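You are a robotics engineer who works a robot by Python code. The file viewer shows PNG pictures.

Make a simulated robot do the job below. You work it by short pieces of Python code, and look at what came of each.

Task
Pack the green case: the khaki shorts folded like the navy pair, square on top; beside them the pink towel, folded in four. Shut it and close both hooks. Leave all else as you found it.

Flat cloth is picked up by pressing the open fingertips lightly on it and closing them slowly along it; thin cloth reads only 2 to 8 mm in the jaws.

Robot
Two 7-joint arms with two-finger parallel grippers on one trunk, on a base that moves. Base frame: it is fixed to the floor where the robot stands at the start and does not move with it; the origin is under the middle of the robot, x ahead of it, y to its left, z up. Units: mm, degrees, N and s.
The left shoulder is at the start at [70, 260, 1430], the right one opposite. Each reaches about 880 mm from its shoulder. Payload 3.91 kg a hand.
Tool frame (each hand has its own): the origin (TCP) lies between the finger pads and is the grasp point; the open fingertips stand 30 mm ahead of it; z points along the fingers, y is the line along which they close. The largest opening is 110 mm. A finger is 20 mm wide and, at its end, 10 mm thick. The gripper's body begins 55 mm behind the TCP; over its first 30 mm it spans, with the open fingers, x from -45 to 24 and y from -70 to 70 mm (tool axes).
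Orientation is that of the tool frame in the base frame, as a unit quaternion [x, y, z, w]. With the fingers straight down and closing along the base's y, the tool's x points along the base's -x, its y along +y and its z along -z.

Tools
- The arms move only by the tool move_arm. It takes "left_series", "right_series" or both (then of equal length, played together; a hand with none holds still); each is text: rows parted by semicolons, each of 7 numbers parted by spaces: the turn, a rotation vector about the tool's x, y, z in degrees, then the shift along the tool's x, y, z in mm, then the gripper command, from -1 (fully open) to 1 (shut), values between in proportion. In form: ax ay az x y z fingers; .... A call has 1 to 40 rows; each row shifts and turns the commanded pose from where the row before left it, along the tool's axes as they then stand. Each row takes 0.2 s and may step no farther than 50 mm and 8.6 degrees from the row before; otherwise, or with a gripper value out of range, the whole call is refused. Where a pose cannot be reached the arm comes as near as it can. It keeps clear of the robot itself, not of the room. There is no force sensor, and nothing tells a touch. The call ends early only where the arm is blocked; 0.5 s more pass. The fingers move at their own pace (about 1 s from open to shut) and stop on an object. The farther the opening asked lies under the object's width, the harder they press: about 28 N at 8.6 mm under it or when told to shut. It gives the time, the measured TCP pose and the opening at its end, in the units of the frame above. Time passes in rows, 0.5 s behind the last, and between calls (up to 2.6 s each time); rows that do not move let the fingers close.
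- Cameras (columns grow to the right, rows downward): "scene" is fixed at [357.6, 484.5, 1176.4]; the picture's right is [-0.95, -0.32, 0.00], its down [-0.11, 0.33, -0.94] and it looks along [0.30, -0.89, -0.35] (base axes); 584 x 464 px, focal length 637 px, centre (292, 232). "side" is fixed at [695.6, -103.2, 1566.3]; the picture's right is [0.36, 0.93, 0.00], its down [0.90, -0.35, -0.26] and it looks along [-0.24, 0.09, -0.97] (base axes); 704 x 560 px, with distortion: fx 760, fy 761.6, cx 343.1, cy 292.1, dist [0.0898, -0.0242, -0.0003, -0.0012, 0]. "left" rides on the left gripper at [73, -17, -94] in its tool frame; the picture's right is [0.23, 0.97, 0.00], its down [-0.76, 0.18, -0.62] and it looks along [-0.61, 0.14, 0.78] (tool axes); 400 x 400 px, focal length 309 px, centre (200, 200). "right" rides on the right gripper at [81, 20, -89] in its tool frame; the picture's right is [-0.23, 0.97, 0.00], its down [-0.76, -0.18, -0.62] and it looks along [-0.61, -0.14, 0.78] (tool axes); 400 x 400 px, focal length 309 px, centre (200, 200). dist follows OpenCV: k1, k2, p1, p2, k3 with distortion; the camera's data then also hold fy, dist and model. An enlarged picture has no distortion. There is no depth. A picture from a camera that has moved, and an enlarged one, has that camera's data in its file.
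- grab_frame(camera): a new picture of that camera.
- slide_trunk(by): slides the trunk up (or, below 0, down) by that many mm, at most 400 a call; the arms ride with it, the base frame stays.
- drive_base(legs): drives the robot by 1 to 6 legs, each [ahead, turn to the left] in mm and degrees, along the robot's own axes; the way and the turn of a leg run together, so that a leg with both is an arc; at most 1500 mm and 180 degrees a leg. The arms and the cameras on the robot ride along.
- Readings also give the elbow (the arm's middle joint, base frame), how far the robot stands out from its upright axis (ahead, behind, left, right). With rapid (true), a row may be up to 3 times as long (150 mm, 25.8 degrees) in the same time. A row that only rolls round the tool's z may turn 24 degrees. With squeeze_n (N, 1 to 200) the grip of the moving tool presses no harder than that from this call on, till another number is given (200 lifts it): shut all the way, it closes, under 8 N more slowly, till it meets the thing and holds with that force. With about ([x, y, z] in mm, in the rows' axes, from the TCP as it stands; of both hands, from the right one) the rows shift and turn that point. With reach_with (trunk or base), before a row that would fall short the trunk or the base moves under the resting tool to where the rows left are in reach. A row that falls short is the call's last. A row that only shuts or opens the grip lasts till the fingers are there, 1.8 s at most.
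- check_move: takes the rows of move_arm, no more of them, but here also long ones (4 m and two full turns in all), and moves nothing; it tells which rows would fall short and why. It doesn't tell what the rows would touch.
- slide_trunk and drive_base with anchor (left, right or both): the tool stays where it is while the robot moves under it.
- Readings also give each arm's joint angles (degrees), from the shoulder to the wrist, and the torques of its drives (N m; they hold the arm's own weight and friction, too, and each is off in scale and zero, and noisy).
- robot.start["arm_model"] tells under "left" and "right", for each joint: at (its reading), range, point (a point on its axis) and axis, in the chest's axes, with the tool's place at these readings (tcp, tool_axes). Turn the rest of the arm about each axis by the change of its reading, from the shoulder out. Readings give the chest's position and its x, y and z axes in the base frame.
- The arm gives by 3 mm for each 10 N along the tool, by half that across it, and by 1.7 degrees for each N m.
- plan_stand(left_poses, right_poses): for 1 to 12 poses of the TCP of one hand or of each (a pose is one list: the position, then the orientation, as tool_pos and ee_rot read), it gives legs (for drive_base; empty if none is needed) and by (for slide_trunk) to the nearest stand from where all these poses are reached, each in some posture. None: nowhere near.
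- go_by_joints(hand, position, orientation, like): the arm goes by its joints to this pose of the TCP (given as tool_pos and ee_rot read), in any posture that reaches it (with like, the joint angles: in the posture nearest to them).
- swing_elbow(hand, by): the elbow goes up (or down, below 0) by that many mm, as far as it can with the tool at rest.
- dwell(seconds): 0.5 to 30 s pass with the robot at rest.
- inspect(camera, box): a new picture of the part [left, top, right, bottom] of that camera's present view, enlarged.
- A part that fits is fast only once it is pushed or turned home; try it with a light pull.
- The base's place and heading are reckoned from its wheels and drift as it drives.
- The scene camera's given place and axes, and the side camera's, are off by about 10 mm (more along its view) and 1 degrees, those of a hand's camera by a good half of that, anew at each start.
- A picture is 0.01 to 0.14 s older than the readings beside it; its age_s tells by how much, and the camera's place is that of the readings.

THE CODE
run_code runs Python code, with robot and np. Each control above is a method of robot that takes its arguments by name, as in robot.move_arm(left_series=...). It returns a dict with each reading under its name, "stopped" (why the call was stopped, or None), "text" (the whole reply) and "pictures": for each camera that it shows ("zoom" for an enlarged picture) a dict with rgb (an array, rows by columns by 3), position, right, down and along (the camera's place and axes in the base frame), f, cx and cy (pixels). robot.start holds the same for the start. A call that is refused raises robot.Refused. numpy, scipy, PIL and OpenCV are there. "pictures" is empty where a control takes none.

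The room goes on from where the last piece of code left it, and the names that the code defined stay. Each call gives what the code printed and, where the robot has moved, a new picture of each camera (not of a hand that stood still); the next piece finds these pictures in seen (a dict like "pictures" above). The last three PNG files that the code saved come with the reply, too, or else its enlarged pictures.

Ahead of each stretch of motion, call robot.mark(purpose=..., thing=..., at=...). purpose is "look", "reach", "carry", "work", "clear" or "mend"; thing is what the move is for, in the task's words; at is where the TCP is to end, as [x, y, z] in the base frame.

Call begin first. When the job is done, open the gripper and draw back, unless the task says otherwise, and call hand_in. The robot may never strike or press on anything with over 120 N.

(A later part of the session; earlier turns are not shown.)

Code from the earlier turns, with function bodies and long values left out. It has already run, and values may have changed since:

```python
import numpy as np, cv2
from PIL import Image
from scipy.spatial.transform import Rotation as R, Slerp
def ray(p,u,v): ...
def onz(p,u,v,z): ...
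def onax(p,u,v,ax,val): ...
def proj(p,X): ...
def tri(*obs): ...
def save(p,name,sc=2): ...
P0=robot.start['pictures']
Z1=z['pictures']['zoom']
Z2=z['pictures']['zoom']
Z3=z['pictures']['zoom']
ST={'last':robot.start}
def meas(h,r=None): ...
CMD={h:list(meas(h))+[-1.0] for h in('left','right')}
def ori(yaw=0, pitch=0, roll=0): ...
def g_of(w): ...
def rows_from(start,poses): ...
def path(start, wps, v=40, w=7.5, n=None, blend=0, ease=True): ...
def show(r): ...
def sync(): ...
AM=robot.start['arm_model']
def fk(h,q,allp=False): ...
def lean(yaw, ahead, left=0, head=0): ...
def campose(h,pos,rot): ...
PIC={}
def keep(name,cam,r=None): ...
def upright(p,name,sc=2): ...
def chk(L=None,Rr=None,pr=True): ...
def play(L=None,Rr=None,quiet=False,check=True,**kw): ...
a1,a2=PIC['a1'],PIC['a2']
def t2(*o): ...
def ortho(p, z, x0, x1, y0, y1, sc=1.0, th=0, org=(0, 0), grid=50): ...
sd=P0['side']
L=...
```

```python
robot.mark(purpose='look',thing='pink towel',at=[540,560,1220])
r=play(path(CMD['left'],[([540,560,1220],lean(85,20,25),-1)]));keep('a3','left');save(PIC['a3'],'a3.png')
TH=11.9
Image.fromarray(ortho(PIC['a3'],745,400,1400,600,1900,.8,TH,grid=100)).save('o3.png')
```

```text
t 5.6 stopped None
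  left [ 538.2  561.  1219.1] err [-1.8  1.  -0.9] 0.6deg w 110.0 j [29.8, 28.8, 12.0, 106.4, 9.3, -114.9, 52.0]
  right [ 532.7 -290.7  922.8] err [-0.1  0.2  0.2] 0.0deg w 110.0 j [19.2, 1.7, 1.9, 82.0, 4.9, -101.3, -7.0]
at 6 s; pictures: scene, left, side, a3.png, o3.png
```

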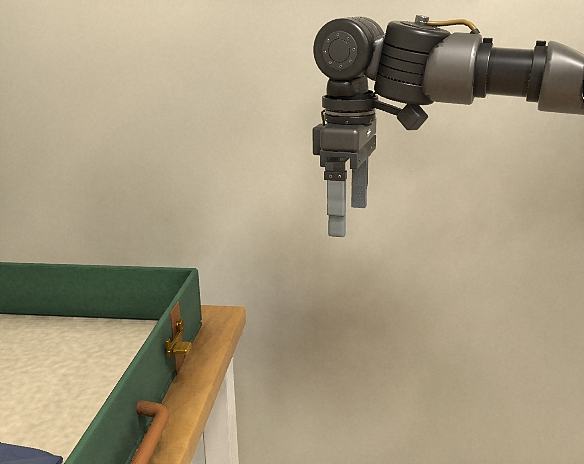

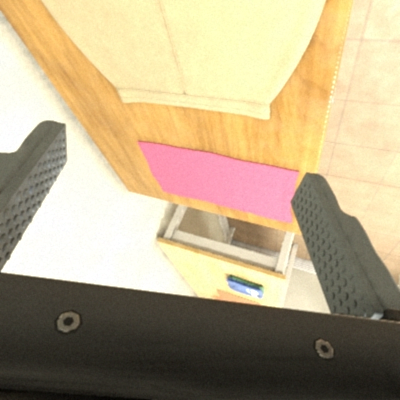

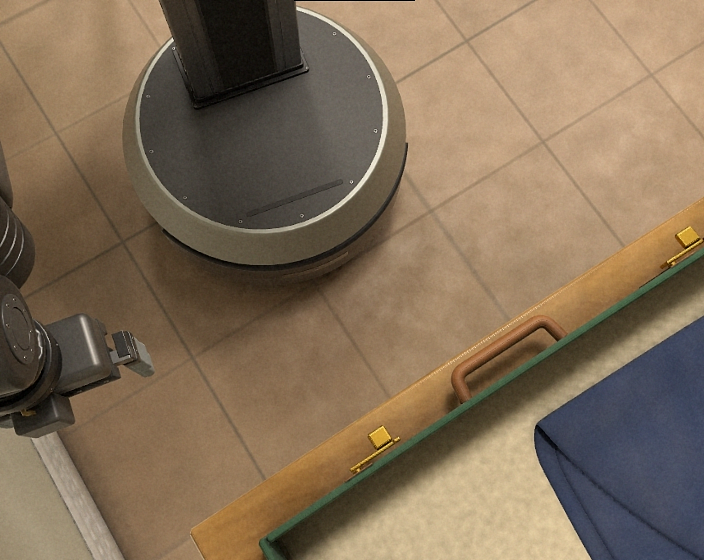

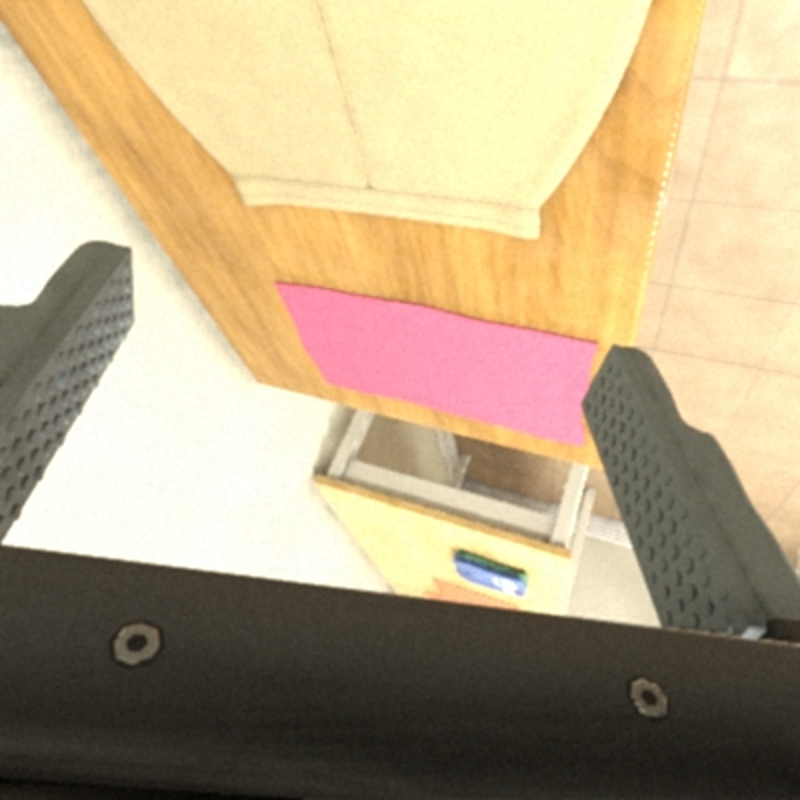

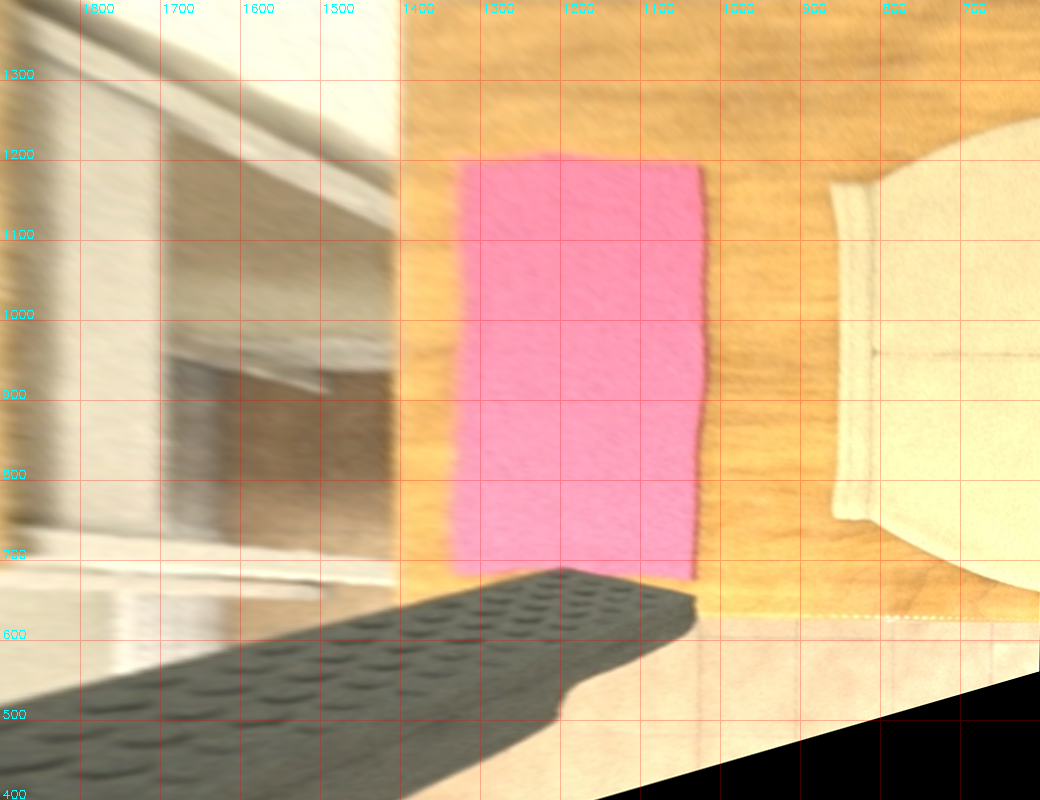

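```python
z=robot.inspect(camera='side',box=[510,380,704,560]); Zn=z['pictures']['zoom']
z=robot.inspect(camera='scene',box=[0,400,100,464]); Zs=z['pictures']['zoom']
z=robot.inspect(camera='scene',box=[135,290,235,390]); Zh=z['pictures']['zoom']
def boost(p,name,g=0.6):
    a=np.asarray(p['rgb']).astype(float)/255;Image.fromarray((255*a**g).astype(np.uint8)).save(name)
boost(Zn,'zn.png');boost(Zs,'zs.png');boost(Zh,'zh.png',.8)
```

```text
at 6 s; pictures: zn.png, zs.png, zh.png
```

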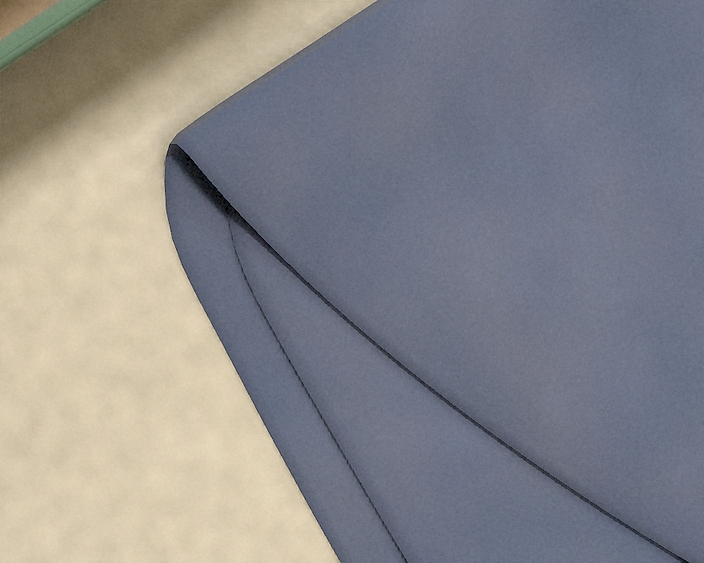

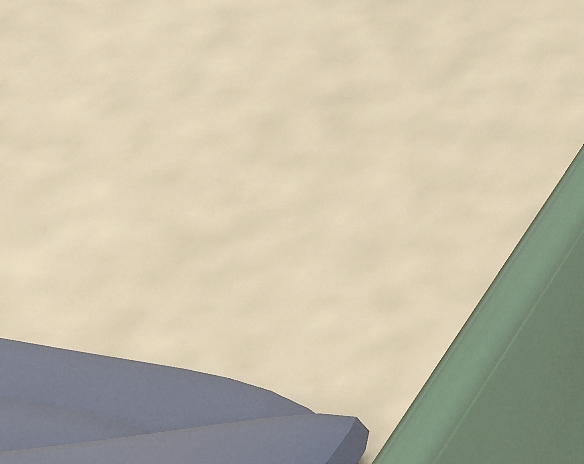

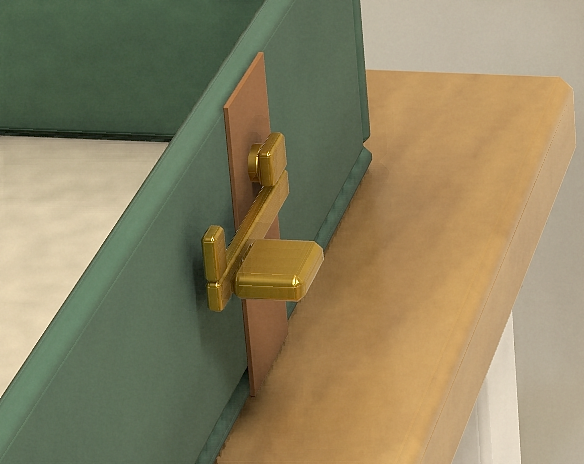

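```python
def T2B(X,Y,z=None):
    c,s=np.cos(np.radians(TH)),np.sin(np.radians(TH));v=[c*X-s*Y,s*X+c*Y]
    return np.array(v if z is None else v+[z])
def B2T(p):
    c,s=np.cos(np.radians(TH)),np.sin(np.radians(TH));return np.array([c*p[0]+s*p[1],-s*p[0]+c*p[1]]+list(p[2:]))
ims=[]
for h in('left','right'):
    t0,r0=meas(h,robot.start);p=P0[h]
    print(h,[(proj(p,t0+r0.apply([x,y,30]))).round(1) for y in(-55,55) for x in(10,-10)])
    t1,r1=meas(h);row=[]
    for box in ([[10,100,100,190],[270,150,360,240]] if h=='left' else [[20,170,110,260],[290,115,380,205]]):
        z=robot.inspect(camera=h,box=box)['pictures']['zoom'];im=np.asarray(z['rgb']).astype(np.uint8).copy()
        for y in(-55,55):
            pts=[proj(z,t1+r1.apply([x,y,zz])) for x,zz in[(10,0),(10,30),(-10,30),(-10,0)]]
            cv2.polylines(im,[np.round(pts).astype(np.int32)],False,(255,0,0),1)
        row.append(im);PIC['f%s%d'%(h,len(row))]=dict(z,tp=t1,tr=r1)
    ims.append(np.hstack(row))
Image.fromarray(np.vstack(ims)).save('f.png');print(ims[0].shape)
```

```text
left [array([ 78.9, 113.4]), array([ 79.5, 154. ]), array([320.1, 164. ]), array([301.9, 196.6])]
right [array([ 79. , 185.3]), array([ 97.1, 216.2]), array([318.6, 137.2]), array([318.4, 175.6])]
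(400, 800, 3)
at 6 s; pictures: f.png
```

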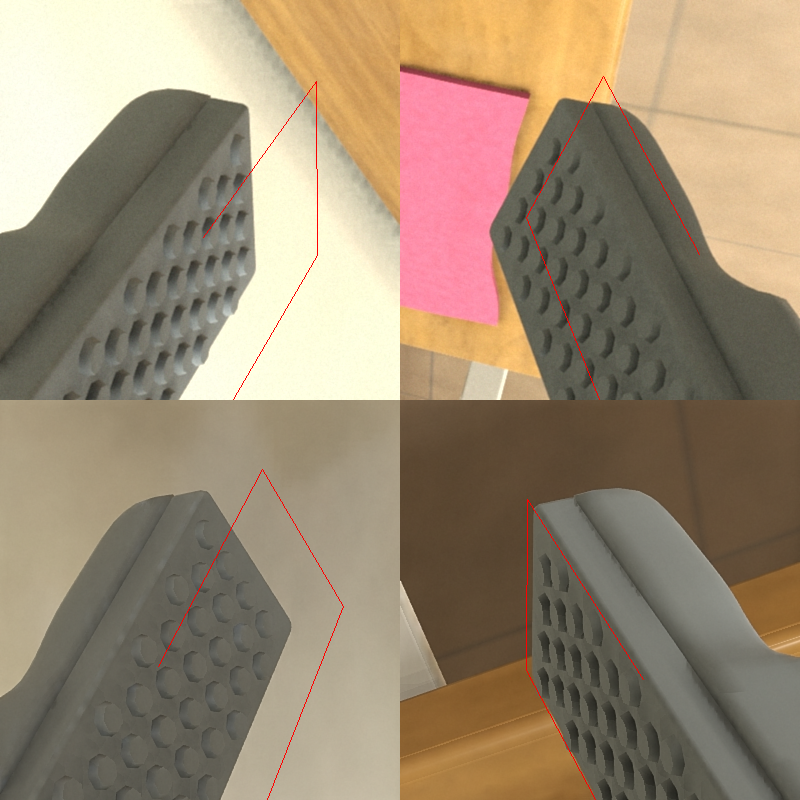

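```python
def mosaic(cam,name=None,n=3,box=None):
    g=robot.grab_frame(camera=cam);p=g['pictures'][cam];H,W=np.asarray(p['rgb']).shape[:2]
    f=p['f']*n;out=np.zeros((H*n,W*n,3),np.float32);wt=np.zeros((H*n,W*n,1),np.float32)
    cx,cy=(p['cx']+.5)*n-.5,(p['cy']+.5)*n-.5;cx,cy=p['cx']*n,p['cy']*n
    for i in range(n):
        for j in range(n):
            b=[max(0,j*W/n-4),max(0,i*H/n-4),min(W,(j+1)*W/n+4),min(H,(i+1)*H/n+4)];b=[int(round(x)) for x in b]
            z=robot.inspect(camera=cam,box=b)['pictures']['zoom'];s=f/z['f']
            M=np.array([[s,0,cx-s*z['cx']],[0,s,cy-s*z['cy']]]);im=np.asarray(z['rgb']).astype(np.float32)
            m=cv2.warpAffine(np.ones(im.shape[:2],np.float32),M,(W*n,H*n))[...,None]
            out+=cv2.warpAffine(im,M,(W*n,H*n));wt+=m
    q=dict(position=np.array(z['position']),right=np.array(z['right']),down=np.array(z['down']),along=np.array(z['along']),f=f,cx=cx,cy=cy,rgb=np.clip(out/np.maximum(wt,1e-3),0,255).astype(np.uint8),cam=cam)
    if cam in('left','right'): q['tp'],q['tr']=meas(cam,g if cam+'_tool_pos' in g else None)
    if name: PIC[name]=q;Image.fromarray(q['rgb']).save(name+'.png')
    return q
m=mosaic('left','m3');m=mosaic('right','mr0');m=mosaic('side','ms0',2)
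print(robot.grab_frame(camera='left').keys())
```

```text
dict_keys(['stopped', 'text', 'taken', 'pictures'])
at 6 s; pictures: m3.png, mr0.png, ms0.png
```

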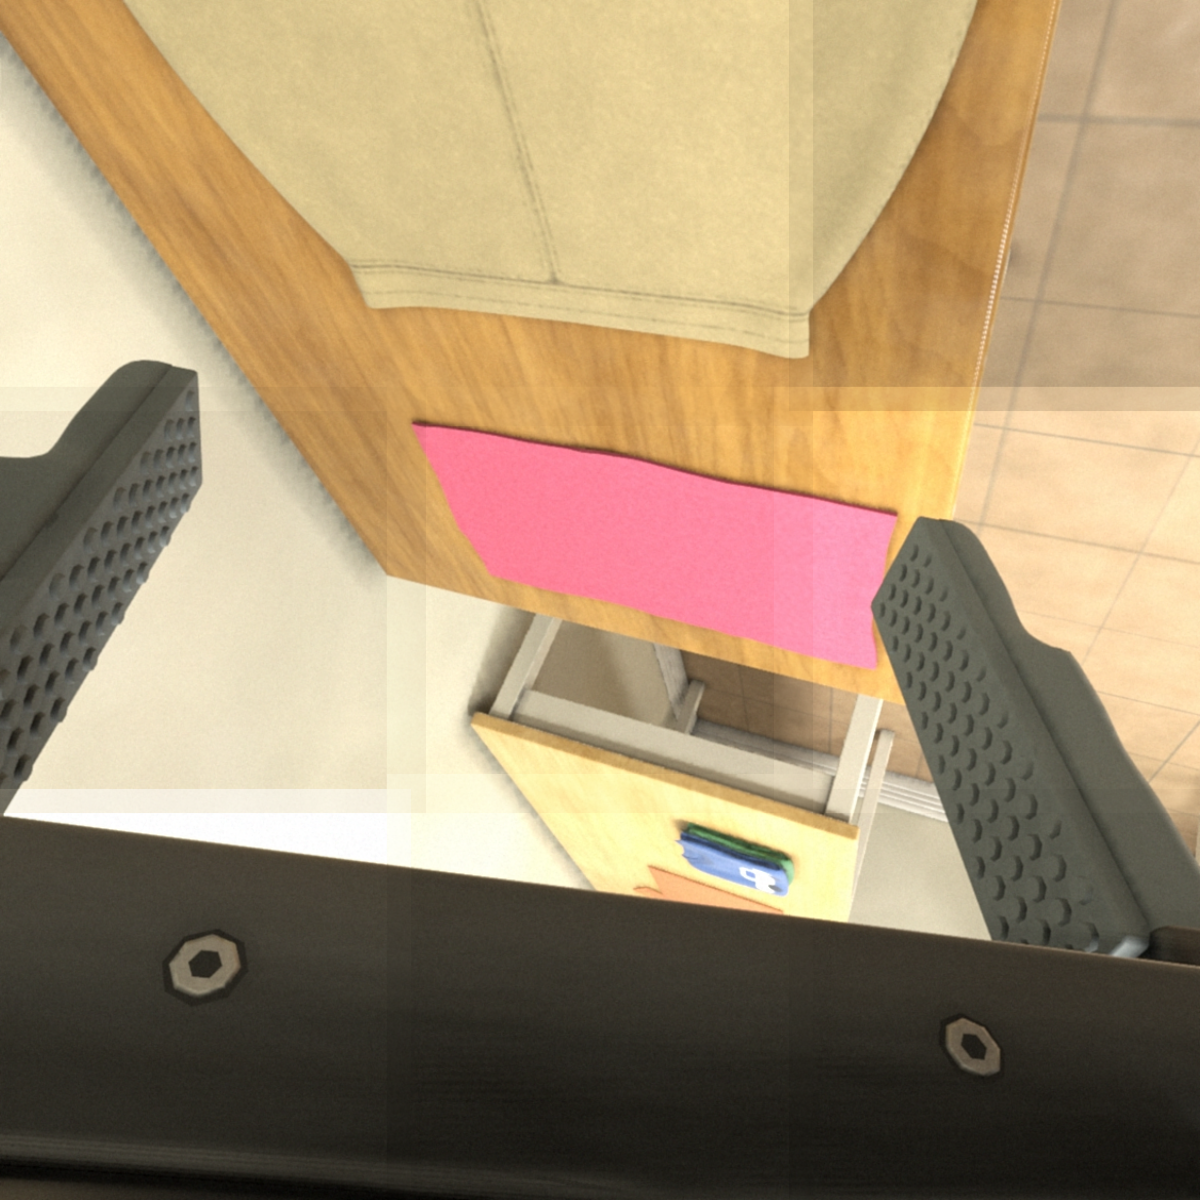

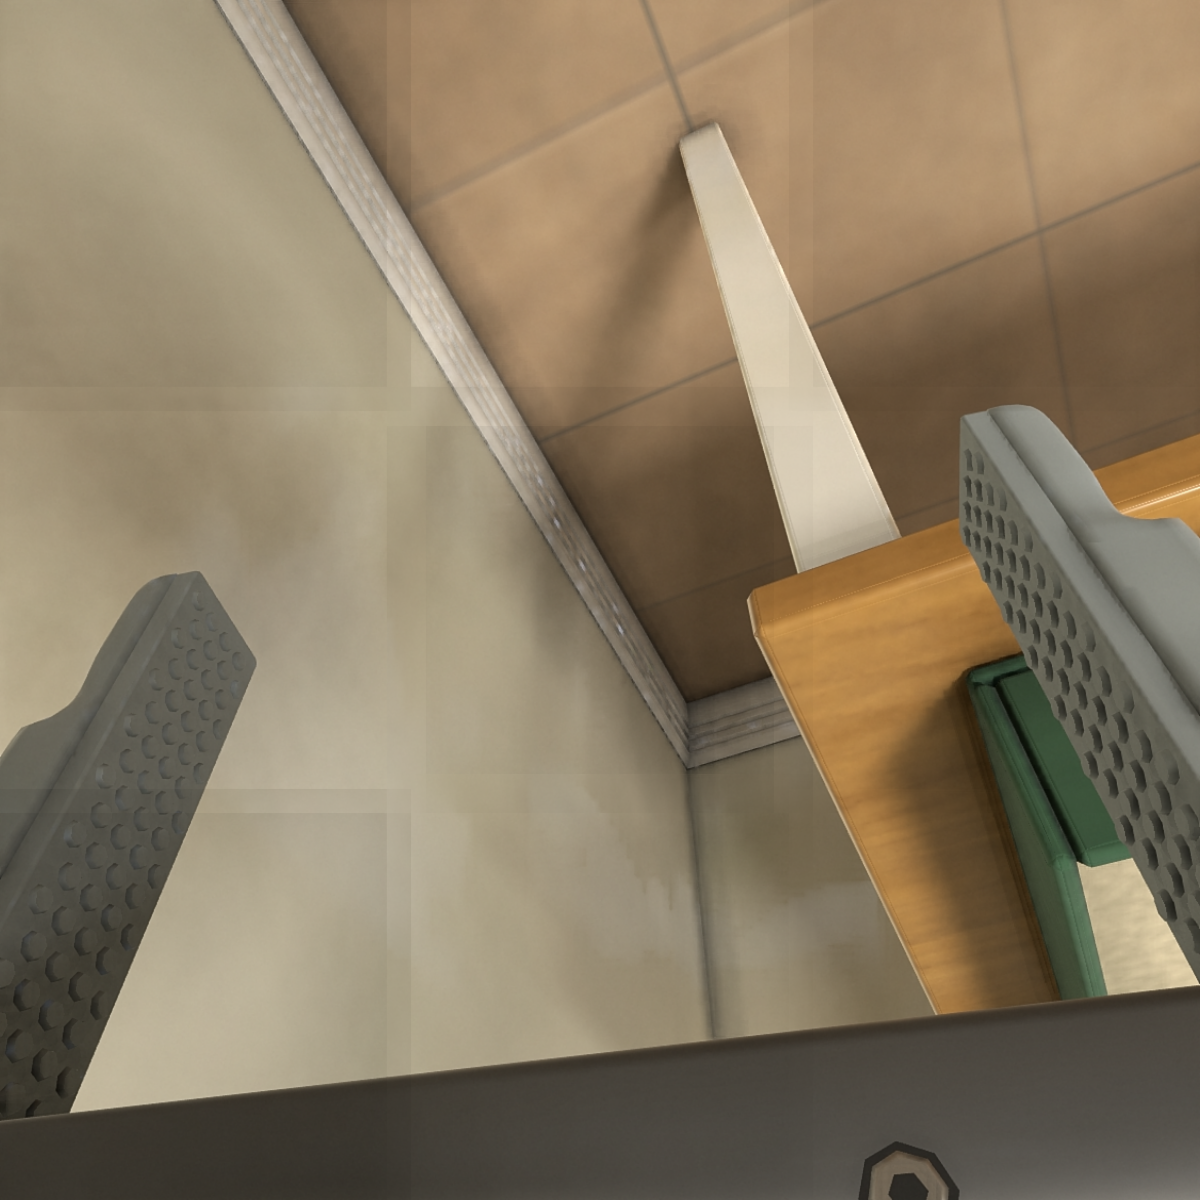

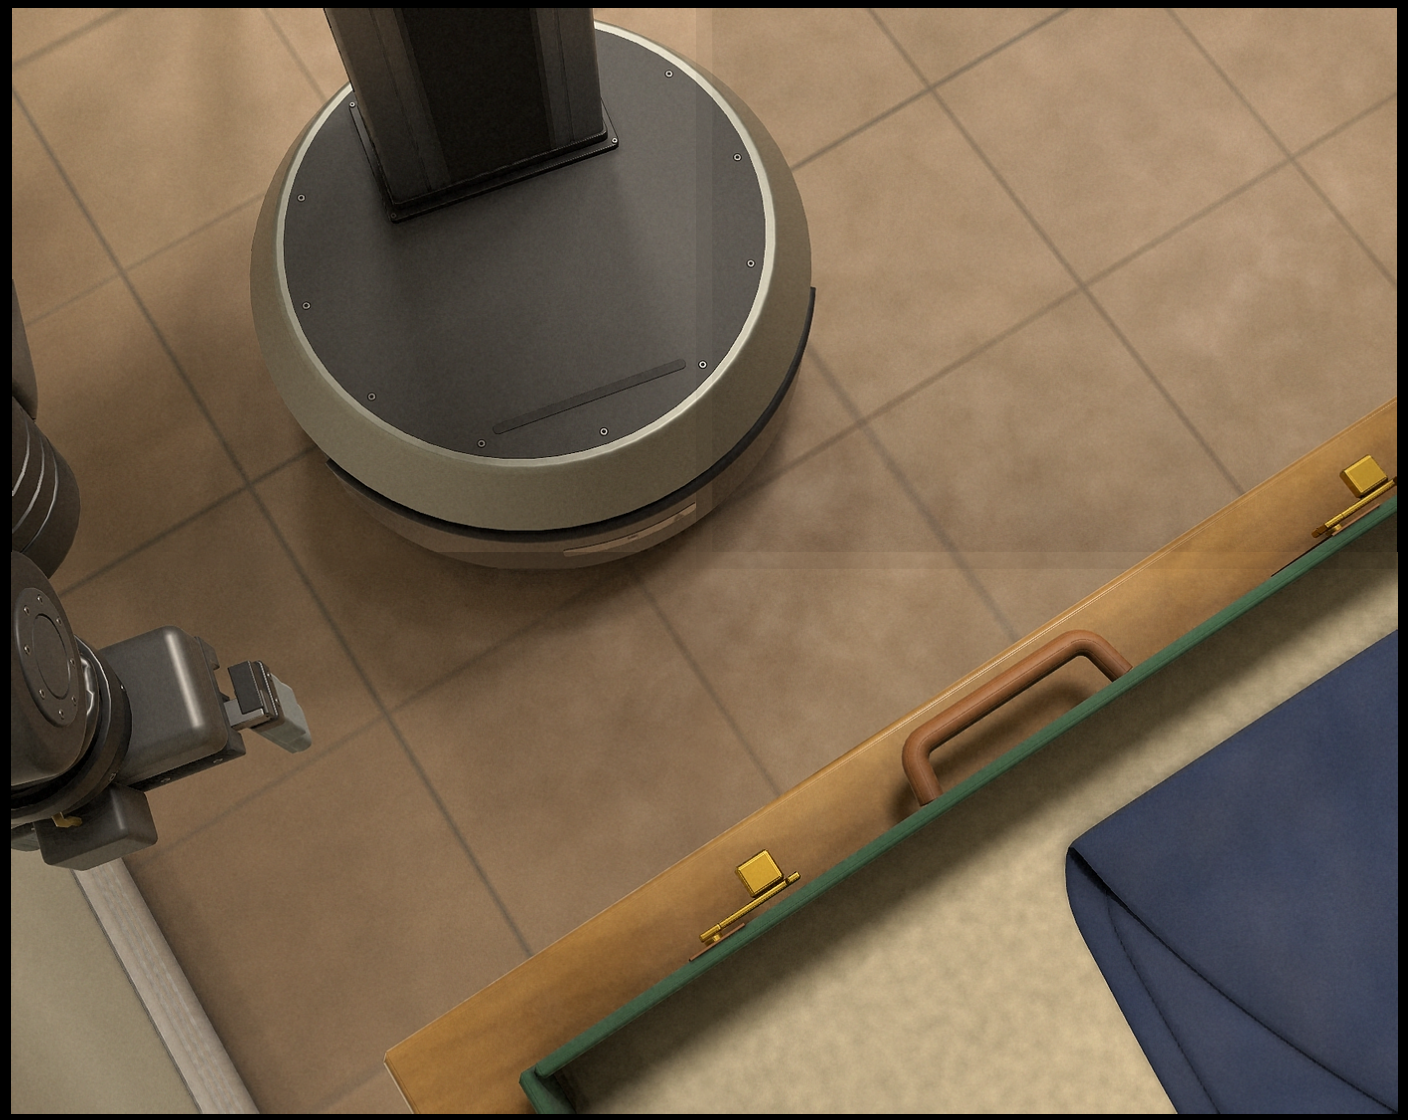

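```python
from scipy.optimize import least_squares
for k in('a1','a2','a3'): PIC[k]['cam']='left'
PIC['l0']=dict(P0['left'],cam='left');PIC['sc0']=dict(P0['scene'],cam='scene');PIC['sd0']=dict(P0['side'],cam='side');PIC['Z3']=dict(Z3,cam='left');PIC['Z2']=dict(Z2,cam='scene');PIC['Zh']=dict(Zh,cam='scene');PIC['Z1']=dict(Z1,cam='side')
for k in('fleft1','fleft2'):PIC[k]['cam']='left'
for k in('fright1','fright2'):PIC[k]['cam']='right'
CAMS=['left','right','side','scene'];CAL={c:np.zeros(6) for c in CAMS}
def cor(p,cal=None,cam=None):
    if isinstance(p,str): p=PIC[p]
    d=(cal or CAL)[cam or p['cam']];A=np.array([p['right'],p['down'],p['along']],float).T
    U,_,Vt=np.linalg.svd(A);A=U@Vt;B=A@R.from_rotvec(np.radians(d[3:])).as_matrix()
    return dict(p,position=np.array(p['position'])+A@d[:3],right=B[:,0],down=B[:,1],along=B[:,2])
h2=lambda u,v:(u/2,v/2)
KNOWN=[]
for k,y,pts in[('fleft1',-55,[(248,103),(256,270)]),('fleft2',55,[(162,97),(90,231)]),('fright1',-55,[(207,88),(293,228)]),('fright2',55,[(134,107),(132,270)])]:
    for x,uv in zip((10,-10),pts): KNOWN.append((k,uv,PIC[k]['tp']+PIC[k]['tr'].apply([x,y,30]),6.))
FEAT={ # name: (observations, height above the table or None)
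'K1':([('a1',h2(600,498),1),('a2',h2(204,246),1)],1),'K2':([('a1',h2(686,378),1),('a2',h2(380,208),1)],1),'K3':([('a1',h2(726,331),1),('a2',h2(439,195),1)],1),
'K4':([('a2',h2(415,527),1),('m3',(369,307),2)],1),'K5':([('a2',h2(524,519),1),('m3',(555,282),2)],1),
'N1':([('a1',h2(545,389),1),('a2',h2(294,76),1)],None),'C1':([('a1',h2(570,477),1.5),('a2',h2(220,155),1.5)],None),
'TC':([('ms0',(385,1058),3),('mr0',(757,637),5),('sc0',(245,309),2)],-1),
'CFR':([('ms0',(521,1077),3),('mr0',(1058,863),5),('sc0',(198,269),2)],None),
'tabL':([('Z3',(298,126),4),('a1',h2(655,33),1),('ms0',(1357,461),3)],None),
'hookL':([('Z3',(330,200),4),('a1',h2(668,84),1)],None),
'tabR':([('ms0',(754,857),2),('Zh',(312,268),6)],None),
'pivR':([('ms0',(712,933),2),('Zh',(272,140),6)],None)}
EDGE=[('m3',(1060,0),2),('m3',(975,405),2),('ms0',(600,912),2),('ms0',(1390,401),2)]
BACK=[('a2',h2(130,215),1),('a2',h2(350,570),1),('m3',(0,35),2),('m3',(387,574),2)]
def bundle():
    names=list(FEAT);X0=[tri(*[(cor(k),*uv) for k,uv,_ in FEAT[n][0]])[0] for n in names]
    x0=np.r_[np.concatenate([CAL[c] for c in CAMS]),747,TH,605,1400,np.ravel(X0)]
    def res(x):
        cal={c:x[6*i:6*i+6] for i,c in enumerate(CAMS)};zt,th,xf,xb=x[24:28];X=x[28:].reshape(-1,3);o=[];cache={}
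        def C(k):
            if k not in cache: cache[k]=cor(k,cal)
            return cache[k]
        for c in CAMS: o+=list(cal[c]/([4,4,5,.5,.5,.5] if c in('left','right') else [8,8,15,.8,.8,.8]))
        for k,uv,P,s in KNOWN: o+=list((proj(C(k),P)-uv)/s)
        for n,P in zip(names,X):
            for k,uv,s in FEAT[n][0]: o+=list((proj(C(k),P)-uv)/s)
            if FEAT[n][1] is not None: o.append((P[2]-zt-FEAT[n][1])/1.)
        nx=np.array([np.cos(np.radians(th)),np.sin(np.radians(th)),0])
        for k,uv,s in EDGE: o.append((onz(C(k),*uv,zt-1)@nx-xf)/3)
        for k,uv,s in BACK: o.append((onz(C(k),*uv,zt)@nx-xb)/5)
        return np.array(o)
    s=least_squares(res,x0,loss='soft_l1');x=s.x;cov=np.linalg.inv(s.jac.T@s.jac)
    for i,c in enumerate(CAMS): CAL[c]=x[6*i:6*i+6];print(c,np.round(CAL[c]*1,2).tolist())
    print('table z,th,front,back',x[24:28].round(2).tolist(),'sd',np.sqrt(np.diag(cov))[24:28],'max res',np.abs(s.fun).max(),np.argmax(np.abs(s.fun)))
    for n,P in zip(names,x[28:].reshape(-1,3)): print(n,B2T(P))
    return x
# fingertips in the fixed cameras
t0,r0=meas('right',robot.start);tl,rl=meas('left',robot.start)
KNOWN+=[('sc0',(337.5,236),t0+r0.apply([0,62,30]),1.5),('Z2',(345,243),tl+rl.apply([0,62,30]),6),('sc0',(269,288),tl+rl.apply([0,-55,30]),1.5)]
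x=bundle()
```

```text
left [5.02, -3.69, 2.28, -0.59, 0.08, 0.16]
right [2.06, -1.56, 7.83, 0.16, 0.14, 0.14]
side [-1.15, 2.08, 0.45, -0.33, -0.0, 0.4]
scene [6.5, 5.01, -3.31, 0.12, -0.11, 0.53]
table z,th,front,back [756.63, 11.29, 609.75, 1373.83] sd [ 3.8  0.2  2.8 11.8] max res 2.0725335677202756 39
K1 [1259.3  359.5  757.7]
K2 [971.5 358.9 757.6]
K3 [899.4 361.  757.7]
K4 [1149.1  857.3  757.7]
K5 [943.9 804.  757.6]
N1 [995.  224.8 768.4]
C1 [1054.3  258.   835.6]
TC [ 607.5 -397.   755.6]
CFR [ 654.  -333.4  840.8]
tabL [634.1 189.5 812.2]
hookL [652.1 201.  824.1]
tabR [ 628.9 -187.9  811.7]
pivR [ 648.2 -225.5  824.5]
at 6 s; pictures: none, as the robot has not moved
```

```python
TH=11.35;ZT=756.
def tz(k,u,v,z): return B2T(onz(cor(k),u,v,z))
def tY(k,u,v,Y):
    o,d=ray(cor(k),u,v);o=B2T(o);d=B2T(d);return o+d*(Y-o[1])/d[1]
def tX(k,u,v,X):
    o,d=ray(cor(k),u,v);o=B2T(o);d=B2T(d);return o+d*(X-o[0])/d[0]
print('khaki: crotch',tz('a2',233,181,757),'near hem',tz('a2',399,60,757),'near waist',tz('m3',807,356,757),'band near',tz('m3',808,313,757),'waist mid',tz('m3',562,317,757))
print('towel',[tz('m3',u,v,759) for u,v in[(413,424),(897,515),(877,667),(493,576)]])
print('navy',[tz('a1',u/2,v/2,z) for u,v,z in[(545,389,768),(353,373,768),(332,322,768),(241,313,766),(219,298,764),(212,106,775),(649,157,775)]])
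print('navy side',tz('ms0',1070,847,775),tz('ms0',1397,631,775),tz('ms0',1175,1112,764))
print('case top',[tz('a1',u/2,v/2,838) for u,v in[(791,132),(776,138),(570,477),(60,440)]],'floor',tz('a1',280,206.5,763),tz('a1',348,68,763))
print('lid',[tY('a2',u/2,v/2,259) for u,v in[(212,160),(100,222),(0,278)]])
im=np.maximum(ortho(cor('a2'),757,550,1350,250,950,1.2,TH),0);Image.fromarray(im).save('o2.png')
Image.fromarray(ortho(cor('a1'),768,600,1150,-250,350,1.6,TH)).save('o1.png')
```

```text
khaki: crotch [935.2 557.7 757. ] near hem [617.3 370.4 757. ] near waist [734.8 857.6 757. ] band near [733.7 815.8 757. ] waist mid [939.1 850.  757. ]
towel [array([1161.3, 1028.7,  759. ]), array([ 655.4, 1030.7,  759. ]), array([ 656.8, 1321.5,  759. ]), array([1162.9, 1328.8,  759. ])]
navy [array([993.6, 234.4, 768. ]), array([995.3,  41.6, 768. ]), array([918.8,  24. , 768. ]), array([919.9, -58.8, 766. ]), array([904.4, -76.1, 764. ]), array([714.3, -39.7, 775. ]), array([722.9, 233.2, 775. ])]
navy side [713.3 -39.7 775. ] [716.  174.3 775. ] [847.8 -70.8 764. ]
case top [array([660.6, 269.2, 838. ]), array([664.3, 264. , 838. ]), array([1043.4,  268. ,  838. ]), array([1061.8, -255.1,  838. ])] floor [1042.7  262.7  763. ] [713.7 260.8 763. ]
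lid [array([974. , 259. , 912.4]), array([ 980.5,  259. , 1015.5]), array([ 982.1,  259. , 1089. ])]
at 6 s; pictures: o2.png, o1.png
```

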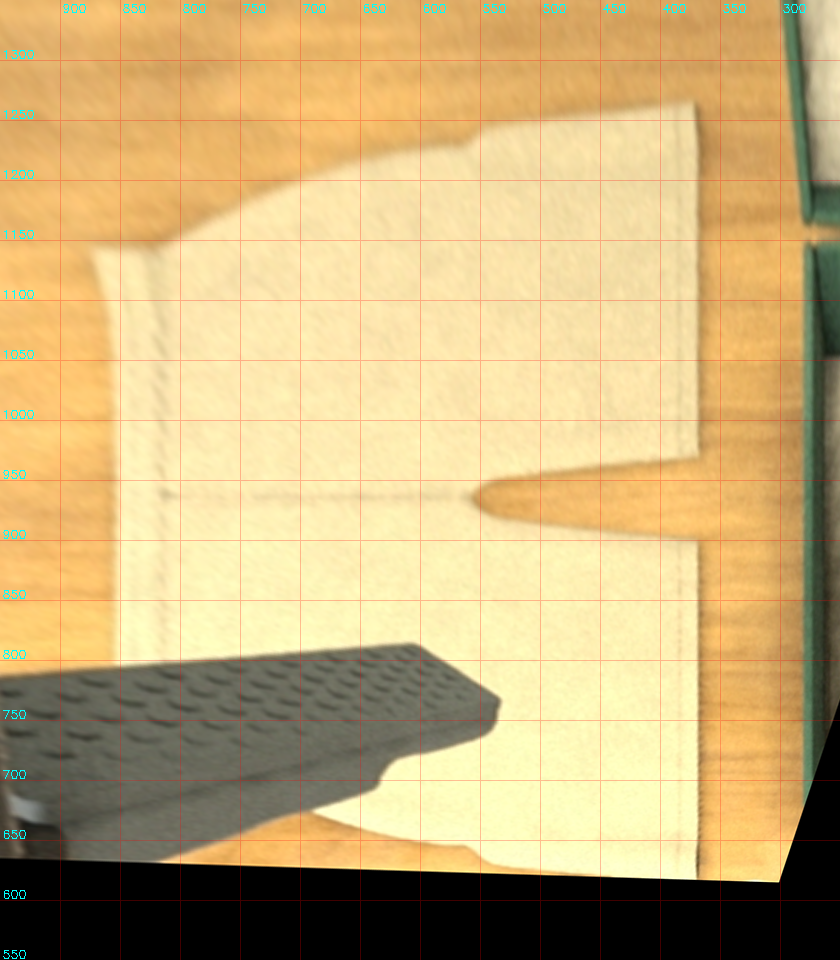

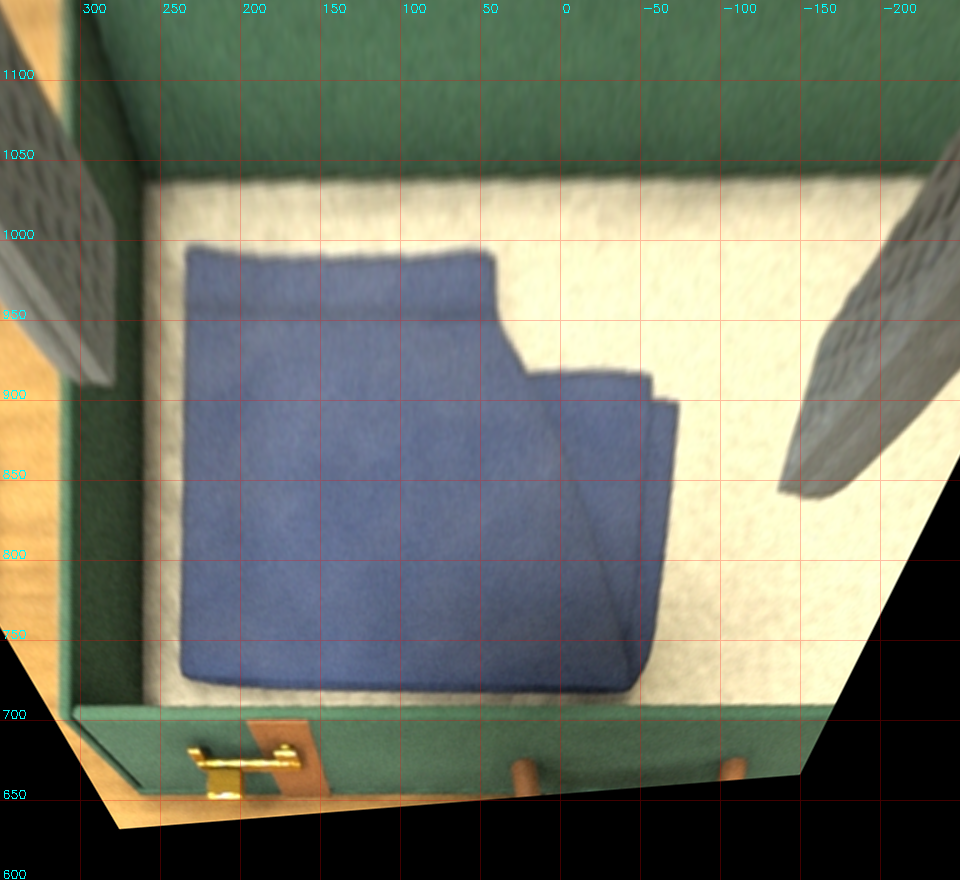

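```python
print('lid',[tY('a1',u/2,v/2,268) for u,v in[(570,488),(572,550),(572,617)]])
RT=lambda: R.from_euler('z',TH,degrees=True)
def ik(h,P,O,q0,bias=None,it=60):
    q=np.array(q0,float);lim=np.array(AM[h]['range']);O=O.as_matrix()
    for _ in range(it):
        p,o,pts,axs=fk(h,q,True);e=np.r_[P-p,200*R.from_matrix(O@o.T).as_rotvec()]
        J=np.vstack([np.cross(axs,p-pts).T,200*axs.T]);Ji=J.T@np.linalg.inv(J@J.T+25*np.eye(6))
        u=(q-lim.mean(1))/(np.diff(lim)[:,0]/2);g=-0.05*u**7
        d=Ji@e+(np.eye(7)-Ji@J)@g;d*=min(1,.25/max(1e-9,np.abs(d).max()));q=np.clip(q+np.degrees(d),lim[:,0],lim[:,1])
    p,o,pts,axs=fk(h,q,True);return q,np.linalg.norm(P-p)+200*R.from_matrix(O@o.T).magnitude(),pts
def rel(stand,P,O):
    X,Y,hd,zs=stand;Ri=R.from_euler('z',-hd,degrees=True);return Ri.apply(np.array(P,float)-[X,Y,zs]),Ri*O
def sim(h,stand,poses,q0=None,pr=1):
    q=np.array(q0 if q0 is not None else [10,10,0,90,0,-90,0],float);X,Y,hd,zs=stand
    for i,(P,O,*_) in enumerate(poses):
        q,e,pts=ik(h,*rel(stand,P,O),q,it=80 if i==0 else 25)
        if i%pr==0 or i==len(poses)-1: print(h[0],np.array(P).round(0),'e%.0f'%e,q.round(0),'elbow',(R.from_euler('z',hd,degrees=True).apply(pts[3])+[X,Y,zs]).round(0))
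    return q
def tip(P,O): return np.array(P,float)-O.apply([0,0,30])
def foldarc(x0,x1,Y,z0,z1,leanf,n=16,hk=.92,yaw=-90):
    out=[];r=(x1-x0)/2
    for t in np.linspace(0,1,n+1):
        u=-np.cos(np.pi*t)*.35+.65*(2*t-1);O=lean(yaw,leanf(t))
        out.append((tip([(x0+x1)/2+u*r,Y,z0+(z1-z0)*t+hk*abs(r)*(1-abs(u)**1.4)],O),O,1))
    return out
lf=lambda t:np.interp(t,[0,.45,.6,1],[0,35,35,10])
for st in[(490,620,0,1330),(480,600,8,1340)]:
    print(st);sim('right',st,foldarc(680,1185,395,757,775,lf),pr=2);sim('left',st,foldarc(795,1070,835,757,775,lambda t:np.interp(t,[0,.5,1],[0,15,0])),pr=4)
```

```text
lid [array([1046.1,  268. ,  848.8]), array([1055.6,  268. ,  909.6]), array([1071.6,  268. ,  968.3])]
(490, 620, 0, 1330)
r [680. 395. 787.] e0 [-26.  21. -34. 125.  33. -92.  97.] elbow [423. 238. 998.]
r [723. 395. 848.] e0 [-18.  32. -43. 136.  24. -94. 118.] elbow [ 480.  175. 1009.]
r [778. 395. 916.] e0 [ -10.   34.  -41.  143.   14. -100.  127.] elbow [ 526.  167. 1005.]
r [843. 395. 980.] e22 [  -1.   30.  -36.  144.   12. -105.  124.] elbow [579. 186. 993.]
r [ 915.  395. 1023.] e0 [   9.   25.  -33.  142.   18. -108.  114.] elbow [643. 213. 990.]
r [991. 395. 983.] e0 [ 13.  18. -29. 125.  28. -99.  95.] elbow [667. 260. 980.]
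r [1064.  395.  923.] e0 [ 18.   4. -18. 101.  32. -93.  76.] elbow [707. 342. 981.]
r [1128.  395.  860.] e0 [ 28.  -4.  -6.  73.  27. -83.  70.] elbow [ 766.  392. 1013.]
r [1180.  395.  805.] e0 [ 47.  -6.   3.  30.  15. -66.  77.] elbow [ 855.  395. 1094.]
l [795. 835. 787.] e0 [ -15.   -5.    2.  114.  -24. -100.  -69.] elbow [490. 851. 958.]
l [850. 835. 860.] e0 [  -9.   -1.   -5.  123.  -10. -107.  -76.] elbow [532. 868. 952.]
l [925. 835. 921.] e0 [   3.    2.  -10.  122.   -0. -110.  -80.] elbow [609. 889. 954.]
l [1007.  835.  869.] e0 [  15.    0.   -9.   97.    5. -104.  -86.] elbow [686. 876. 972.]
l [1070.  835.  805.] e0 [ 27.  -2.  -5.  66.   4. -93. -88.] elbow [ 760.  861. 1008.]
(480, 600, 8, 1340)
r [680. 395. 787.] e0 [-30.  21. -34. 125.  38. -88. 100.] elbow [ 449.  210. 1016.]
r [723. 395. 848.] e0 [-17.  39. -50. 135.  23. -91. 134.] elbow [ 544.  126. 1038.]
r [778. 395. 916.] e0 [-13.  39. -42. 144.   8. -97. 144.] elbow [ 573.  125. 1036.]
r [843. 395. 980.] e38 [  -7.   34.  -33.  144.    6. -103.  137.] elbow [ 601.  154. 1017.]
r [ 915.  395. 1023.] e5 [   3.   29.  -27.  144.   12. -106.  123.] elbow [ 652.  191. 1003.]
r [991. 395. 983.] e0 [  7.  22. -24. 128.  25. -98. 103.] elbow [674. 235. 990.]
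r [1064.  395.  923.] e0 [ 14.   8. -13. 105.  31. -93.  80.] elbow [709. 325. 982.]
r [1128.  395.  860.] e0 [ 24.  -0.  -1.  78.  27. -84.  72.] elbow [ 767.  381. 1008.]
r [1180.  395.  805.] e0 [ 40.  -1.   7.  42.  18. -70.  75.] elbow [ 849.  394. 1070.]
l [795. 835. 787.] e0 [ -9.  -5.  -1. 107. -30. -99. -68.] elbow [492. 833. 963.]
l [850. 835. 860.] e0 [  -3.   -4.   -6.  114.  -16. -105.  -77.] elbow [528. 840. 962.]
l [925. 835. 921.] e0 [   8.   -2.  -12.  113.   -4. -107.  -82.] elbow [597. 862. 970.]
l [1007.  835.  869.] e0 [ 21.  -4. -12.  86.   1. -99. -86.] elbow [678. 859. 998.]
l [1070.  835.  805.] e0 [ 37.  -7.  -9.  47.  -2. -84. -85.] elbow [ 766.  854. 1057.]
at 6 s; pictures: none, as the robot has not moved
```

```python
def here():
    r=ST['last'];c=np.array(r['chest position']);ax=np.array(r['chest axes']);return c,np.degrees(np.arctan2(ax[0][1],ax[0][0]))
def asif(stand,poses):
    # table-frame poses, for a robot at 'stand', put into the base frame for the robot as it stands now
    c,hd=here();H=R.from_euler('z',hd,degrees=True);out=[]
    for P,O,g in poses:
        p,o=rel(stand,P,O);out.append((c+H.apply(p),H*o,g))
    return out
S1=(520,612,0,1430)
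preL=([775,835,930],lean(90,0),g_of(44));preR=([660,397,930],lean(-90,0),g_of(44))
gL=([767,835,787],lean(90,0),1);gR=([652,397,787],lean(-90,0),1)
lfR=lambda t:np.interp(t,[0,.1,.45,.55,.85,1],[0,0,22,22,0,0]);lfL=lambda t:np.interp(t,[0,.5,1],[0,3,0])
aR=foldarc(674,1190,397,757,775,lfR)[1:14];aL=foldarc(789,1080,835,757,775,lfL,yaw=90)[1:14]
Lp=path(CMD['left'],asif(S1,[preL]));Rp=path(CMD['right'],asif(S1,[preR]),n=len(Lp))
print(len(Lp));chk(Lp+asif(S1,[gL]+aL),Rp+asif(S1,[gR]+aR))
sim('right',S1,[preR,gR]+aR,pr=2);sim('left',S1,[preL,gL]+aL,pr=2)
```

```text
15
left hand would fall short: row 1, 2, 3, 4, 5, 6, 7, 8, 9, 10, 11, 12, 13, 14, 15, 16 (row 1: joint 6 at its end (1 is at the shoulder); short by 9.0 mm and 1.0 degrees; another posture of the arm reaches the last pose; with reach_with the robot looks for a place from which the rows are in reach)
r [660 397 930] e0 [-32.  28. -36. 136.  10. -94. 125.] elbow [ 430.  189. 1127.]
r [697. 397. 817.] e0 [-32.  11. -20. 112.   7. -79. 105.] elbow [ 419.  290. 1097.]
r [749. 397. 884.] e0 [-26.  16. -25. 123.  11. -88. 108.] elbow [ 453.  260. 1088.]
r [812. 397. 954.] e0 [-17.  20. -28. 132.  11. -96. 113.] elbow [ 509.  238. 1077.]
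r [ 883.  397. 1014.] e0 [  -7.   18.  -27.  134.   11. -101.  111.] elbow [ 573.  246. 1066.]
r [ 960.  397. 1016.] e0 [   3.   12.  -23.  123.   17. -102.   99.] elbow [ 637.  285. 1059.]
r [1039.  397.  961.] e0 [ 13.   3. -15.  98.  20. -99.  86.] elbow [ 707.  342. 1069.]
r [1110.  397.  896.] e0 [ 28.  -4.  -6.  63.  17. -88.  81.] elbow [ 794.  379. 1111.]
l [775 835 930] e0 [ -17.   19.  -31.  128.   28. -105.   98.] elbow [ 512.  981. 1075.]
l [802. 835. 804.] e0 [-17.   0. -13. 101.  30. -82.  73.] elbow [ 506.  867. 1060.]
l [832. 835. 843.] e0 [-13.   6. -20. 105.  34. -91.  77.] elbow [ 535.  898. 1055.]
l [870. 835. 884.] e0 [ -7.   9. -23. 109.  34. -99.  81.] elbow [ 575.  920. 1054.]
l [911. 835. 919.] e0 [  -0.    9.  -23.  109.   31. -105.   84.] elbow [ 618.  922. 1055.]
l [955. 835. 922.] e0 [   5.    6.  -19.  102.   28. -105.   82.] elbow [ 655.  903. 1057.]
l [997. 835. 891.] e0 [ 11.   1. -14.  89.  27. -98.  77.] elbow [ 689.  874. 1064.]
l [1035.  835.  855.] e0 [ 17.  -3.  -8.  73.  25. -89.  74.] elbow [ 728.  848. 1077.]
at 6 s; pictures: scene, side
```

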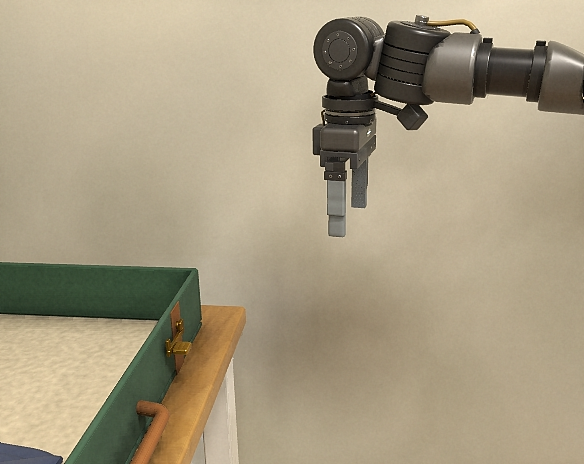

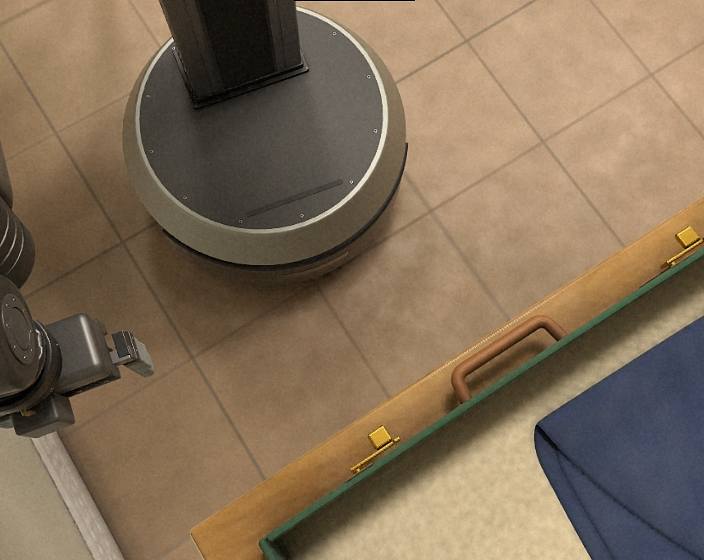

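```python
preL=([775,835,900],lean(90,0),g_of(44));preR=([660,397,910],lean(-90,0),g_of(44))
Lp=path(CMD['left'],[([430,430,1050],lean(87,20,20),-1)]+asif(S1,[preL]),blend=60);Rp=path(CMD['right'],asif(S1,[preR]),n=len(Lp))
print(len(Lp));chk(Lp+asif(S1,[gL]+aL),Rp+asif(S1,[gR]+aR))
```

```text
15
every row is in reach
at 6 s; pictures: scene, side
```

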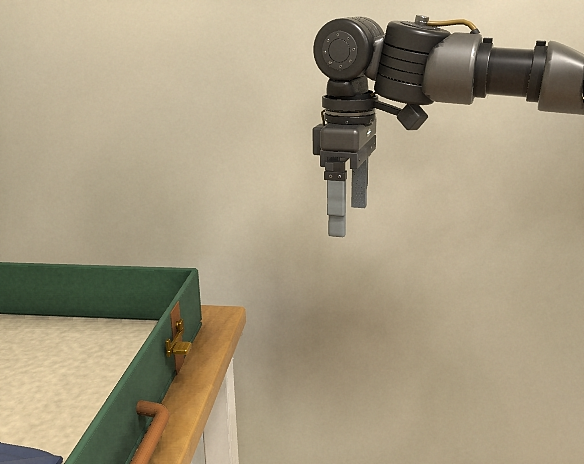

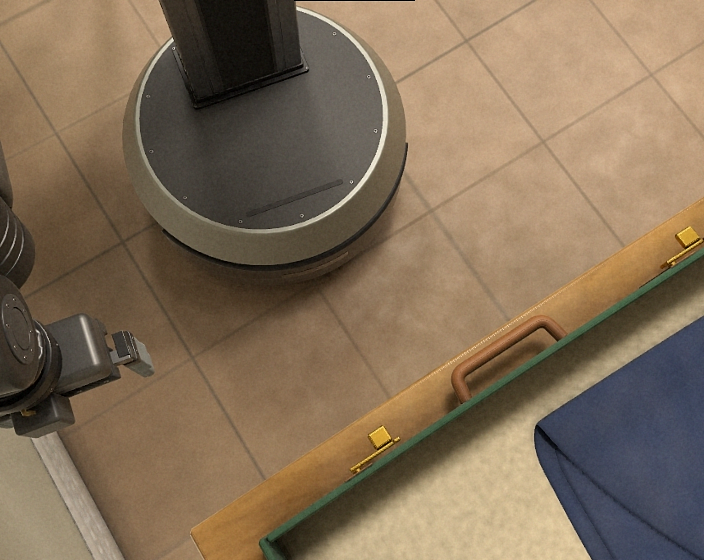

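```python
def rollout(st,legs):
    X,Y,h=st;out=[]
    for d,t in legs:
        for i in range(20):
            h+=t/40;X+=d/20*np.cos(np.radians(h));Y+=d/20*np.sin(np.radians(h));h+=t/40;out.append((X,Y,h))
    return np.array(out)
def standnow():
    c,hd=here();p=B2T(c);return (p[0],p[1],hd-TH,p[2])
def carried(fn,**kw):
    # run a base or trunk move; the commanded tool poses ride along
    r=fn(**kw);ST['last']=r
    if not kw.get('anchor'): sync()
    print(r['text'] if r['stopped'] else '',r['robot x, y, heading'],np.array(standnow()));show(r);return r
st=standnow()[:3]
f=lambda v:[[150,v[0]],[v[1],0],[300,S1[2]-st[2]-v[0]]]
v=least_squares(lambda v:rollout(st,f(v))[-1,:2]-S1[:2],[70,400]).x;legs=[[round(float(a),1),round(float(b),1)] for a,b in f(v)];print(legs)
robot.mark(purpose='reach',thing='khaki shorts',at=T2B(652,397,787).round().tolist())
r=play(Lp,Rp)
r=carried(robot.drive_base,legs=legs)
```

```text
[[150.0, 78.8], [422.5, 0.0], [300.0, -67.4]]
t 10.0 stopped None
  left [254.4 221.3 900. ] err [-0.7 -1.5  0.4] 0.5deg w 43.7 j [-22.0, 8.3, -16.4, 122.7, 11.1, -99.4, 97.5]
  right [ 138.6 -214.9  910.7] err [-1.5  0.3  1.1] 0.2deg w 43.9 j [-38.0, 18.5, -22.3, 132.6, -4.2, -90.8, 122.8]
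 [378.3, 711.4, 10.1] [ 513.5  622.6   -1.1 1429.8]
t 19.1 stopped None
  left [592.8 974.9 899.8] err [0. 0. 0.] 0.0deg w 43.7 j [-22.0, 8.3, -16.3, 122.6, 11.1, -99.4, 97.3]
  right [556.6 524.9 910.9] err [0. 0. 0.] 0.0deg w 43.9 j [-37.9, 18.3, -22.2, 132.6, -3.9, -91.0, 122.4]
at 19 s; pictures: scene, right, left, side
```

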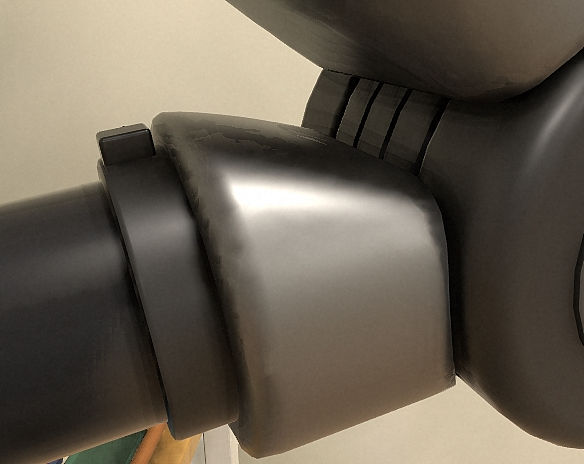

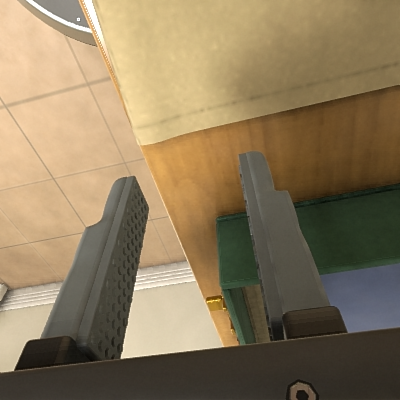

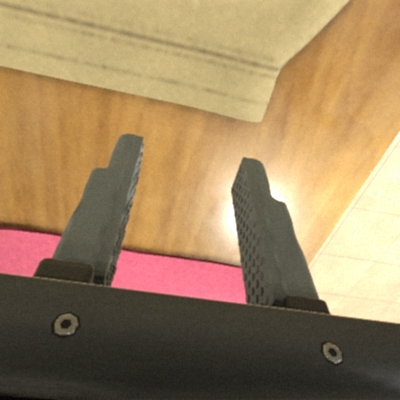

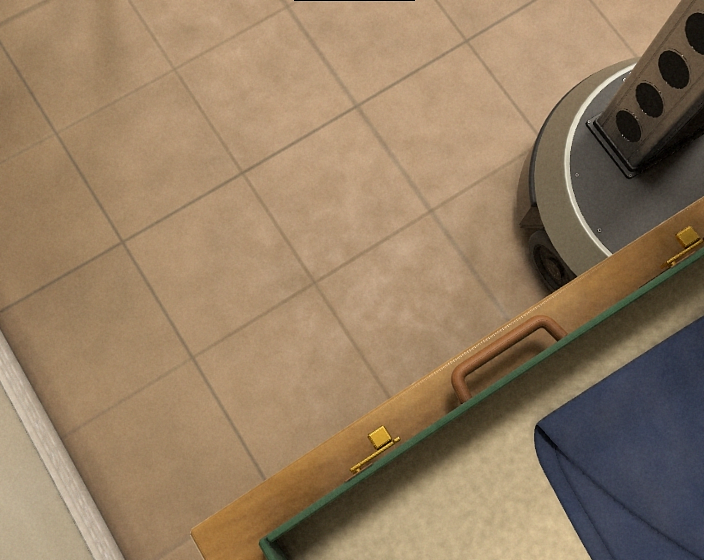

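```python
mosaic('left','l1');mosaic('right','r1');print(ST['last']['left_joint torques'],ST['last']['right_joint torques'])
```

```text
[0.43, 0.39, 0.92, 7.95, -0.07, 0.15, 0.15] [-7.0, 1.13, 0.14, 6.94, -0.27, 0.1, 0.04]
at 19 s; pictures: l1.png, r1.png
```

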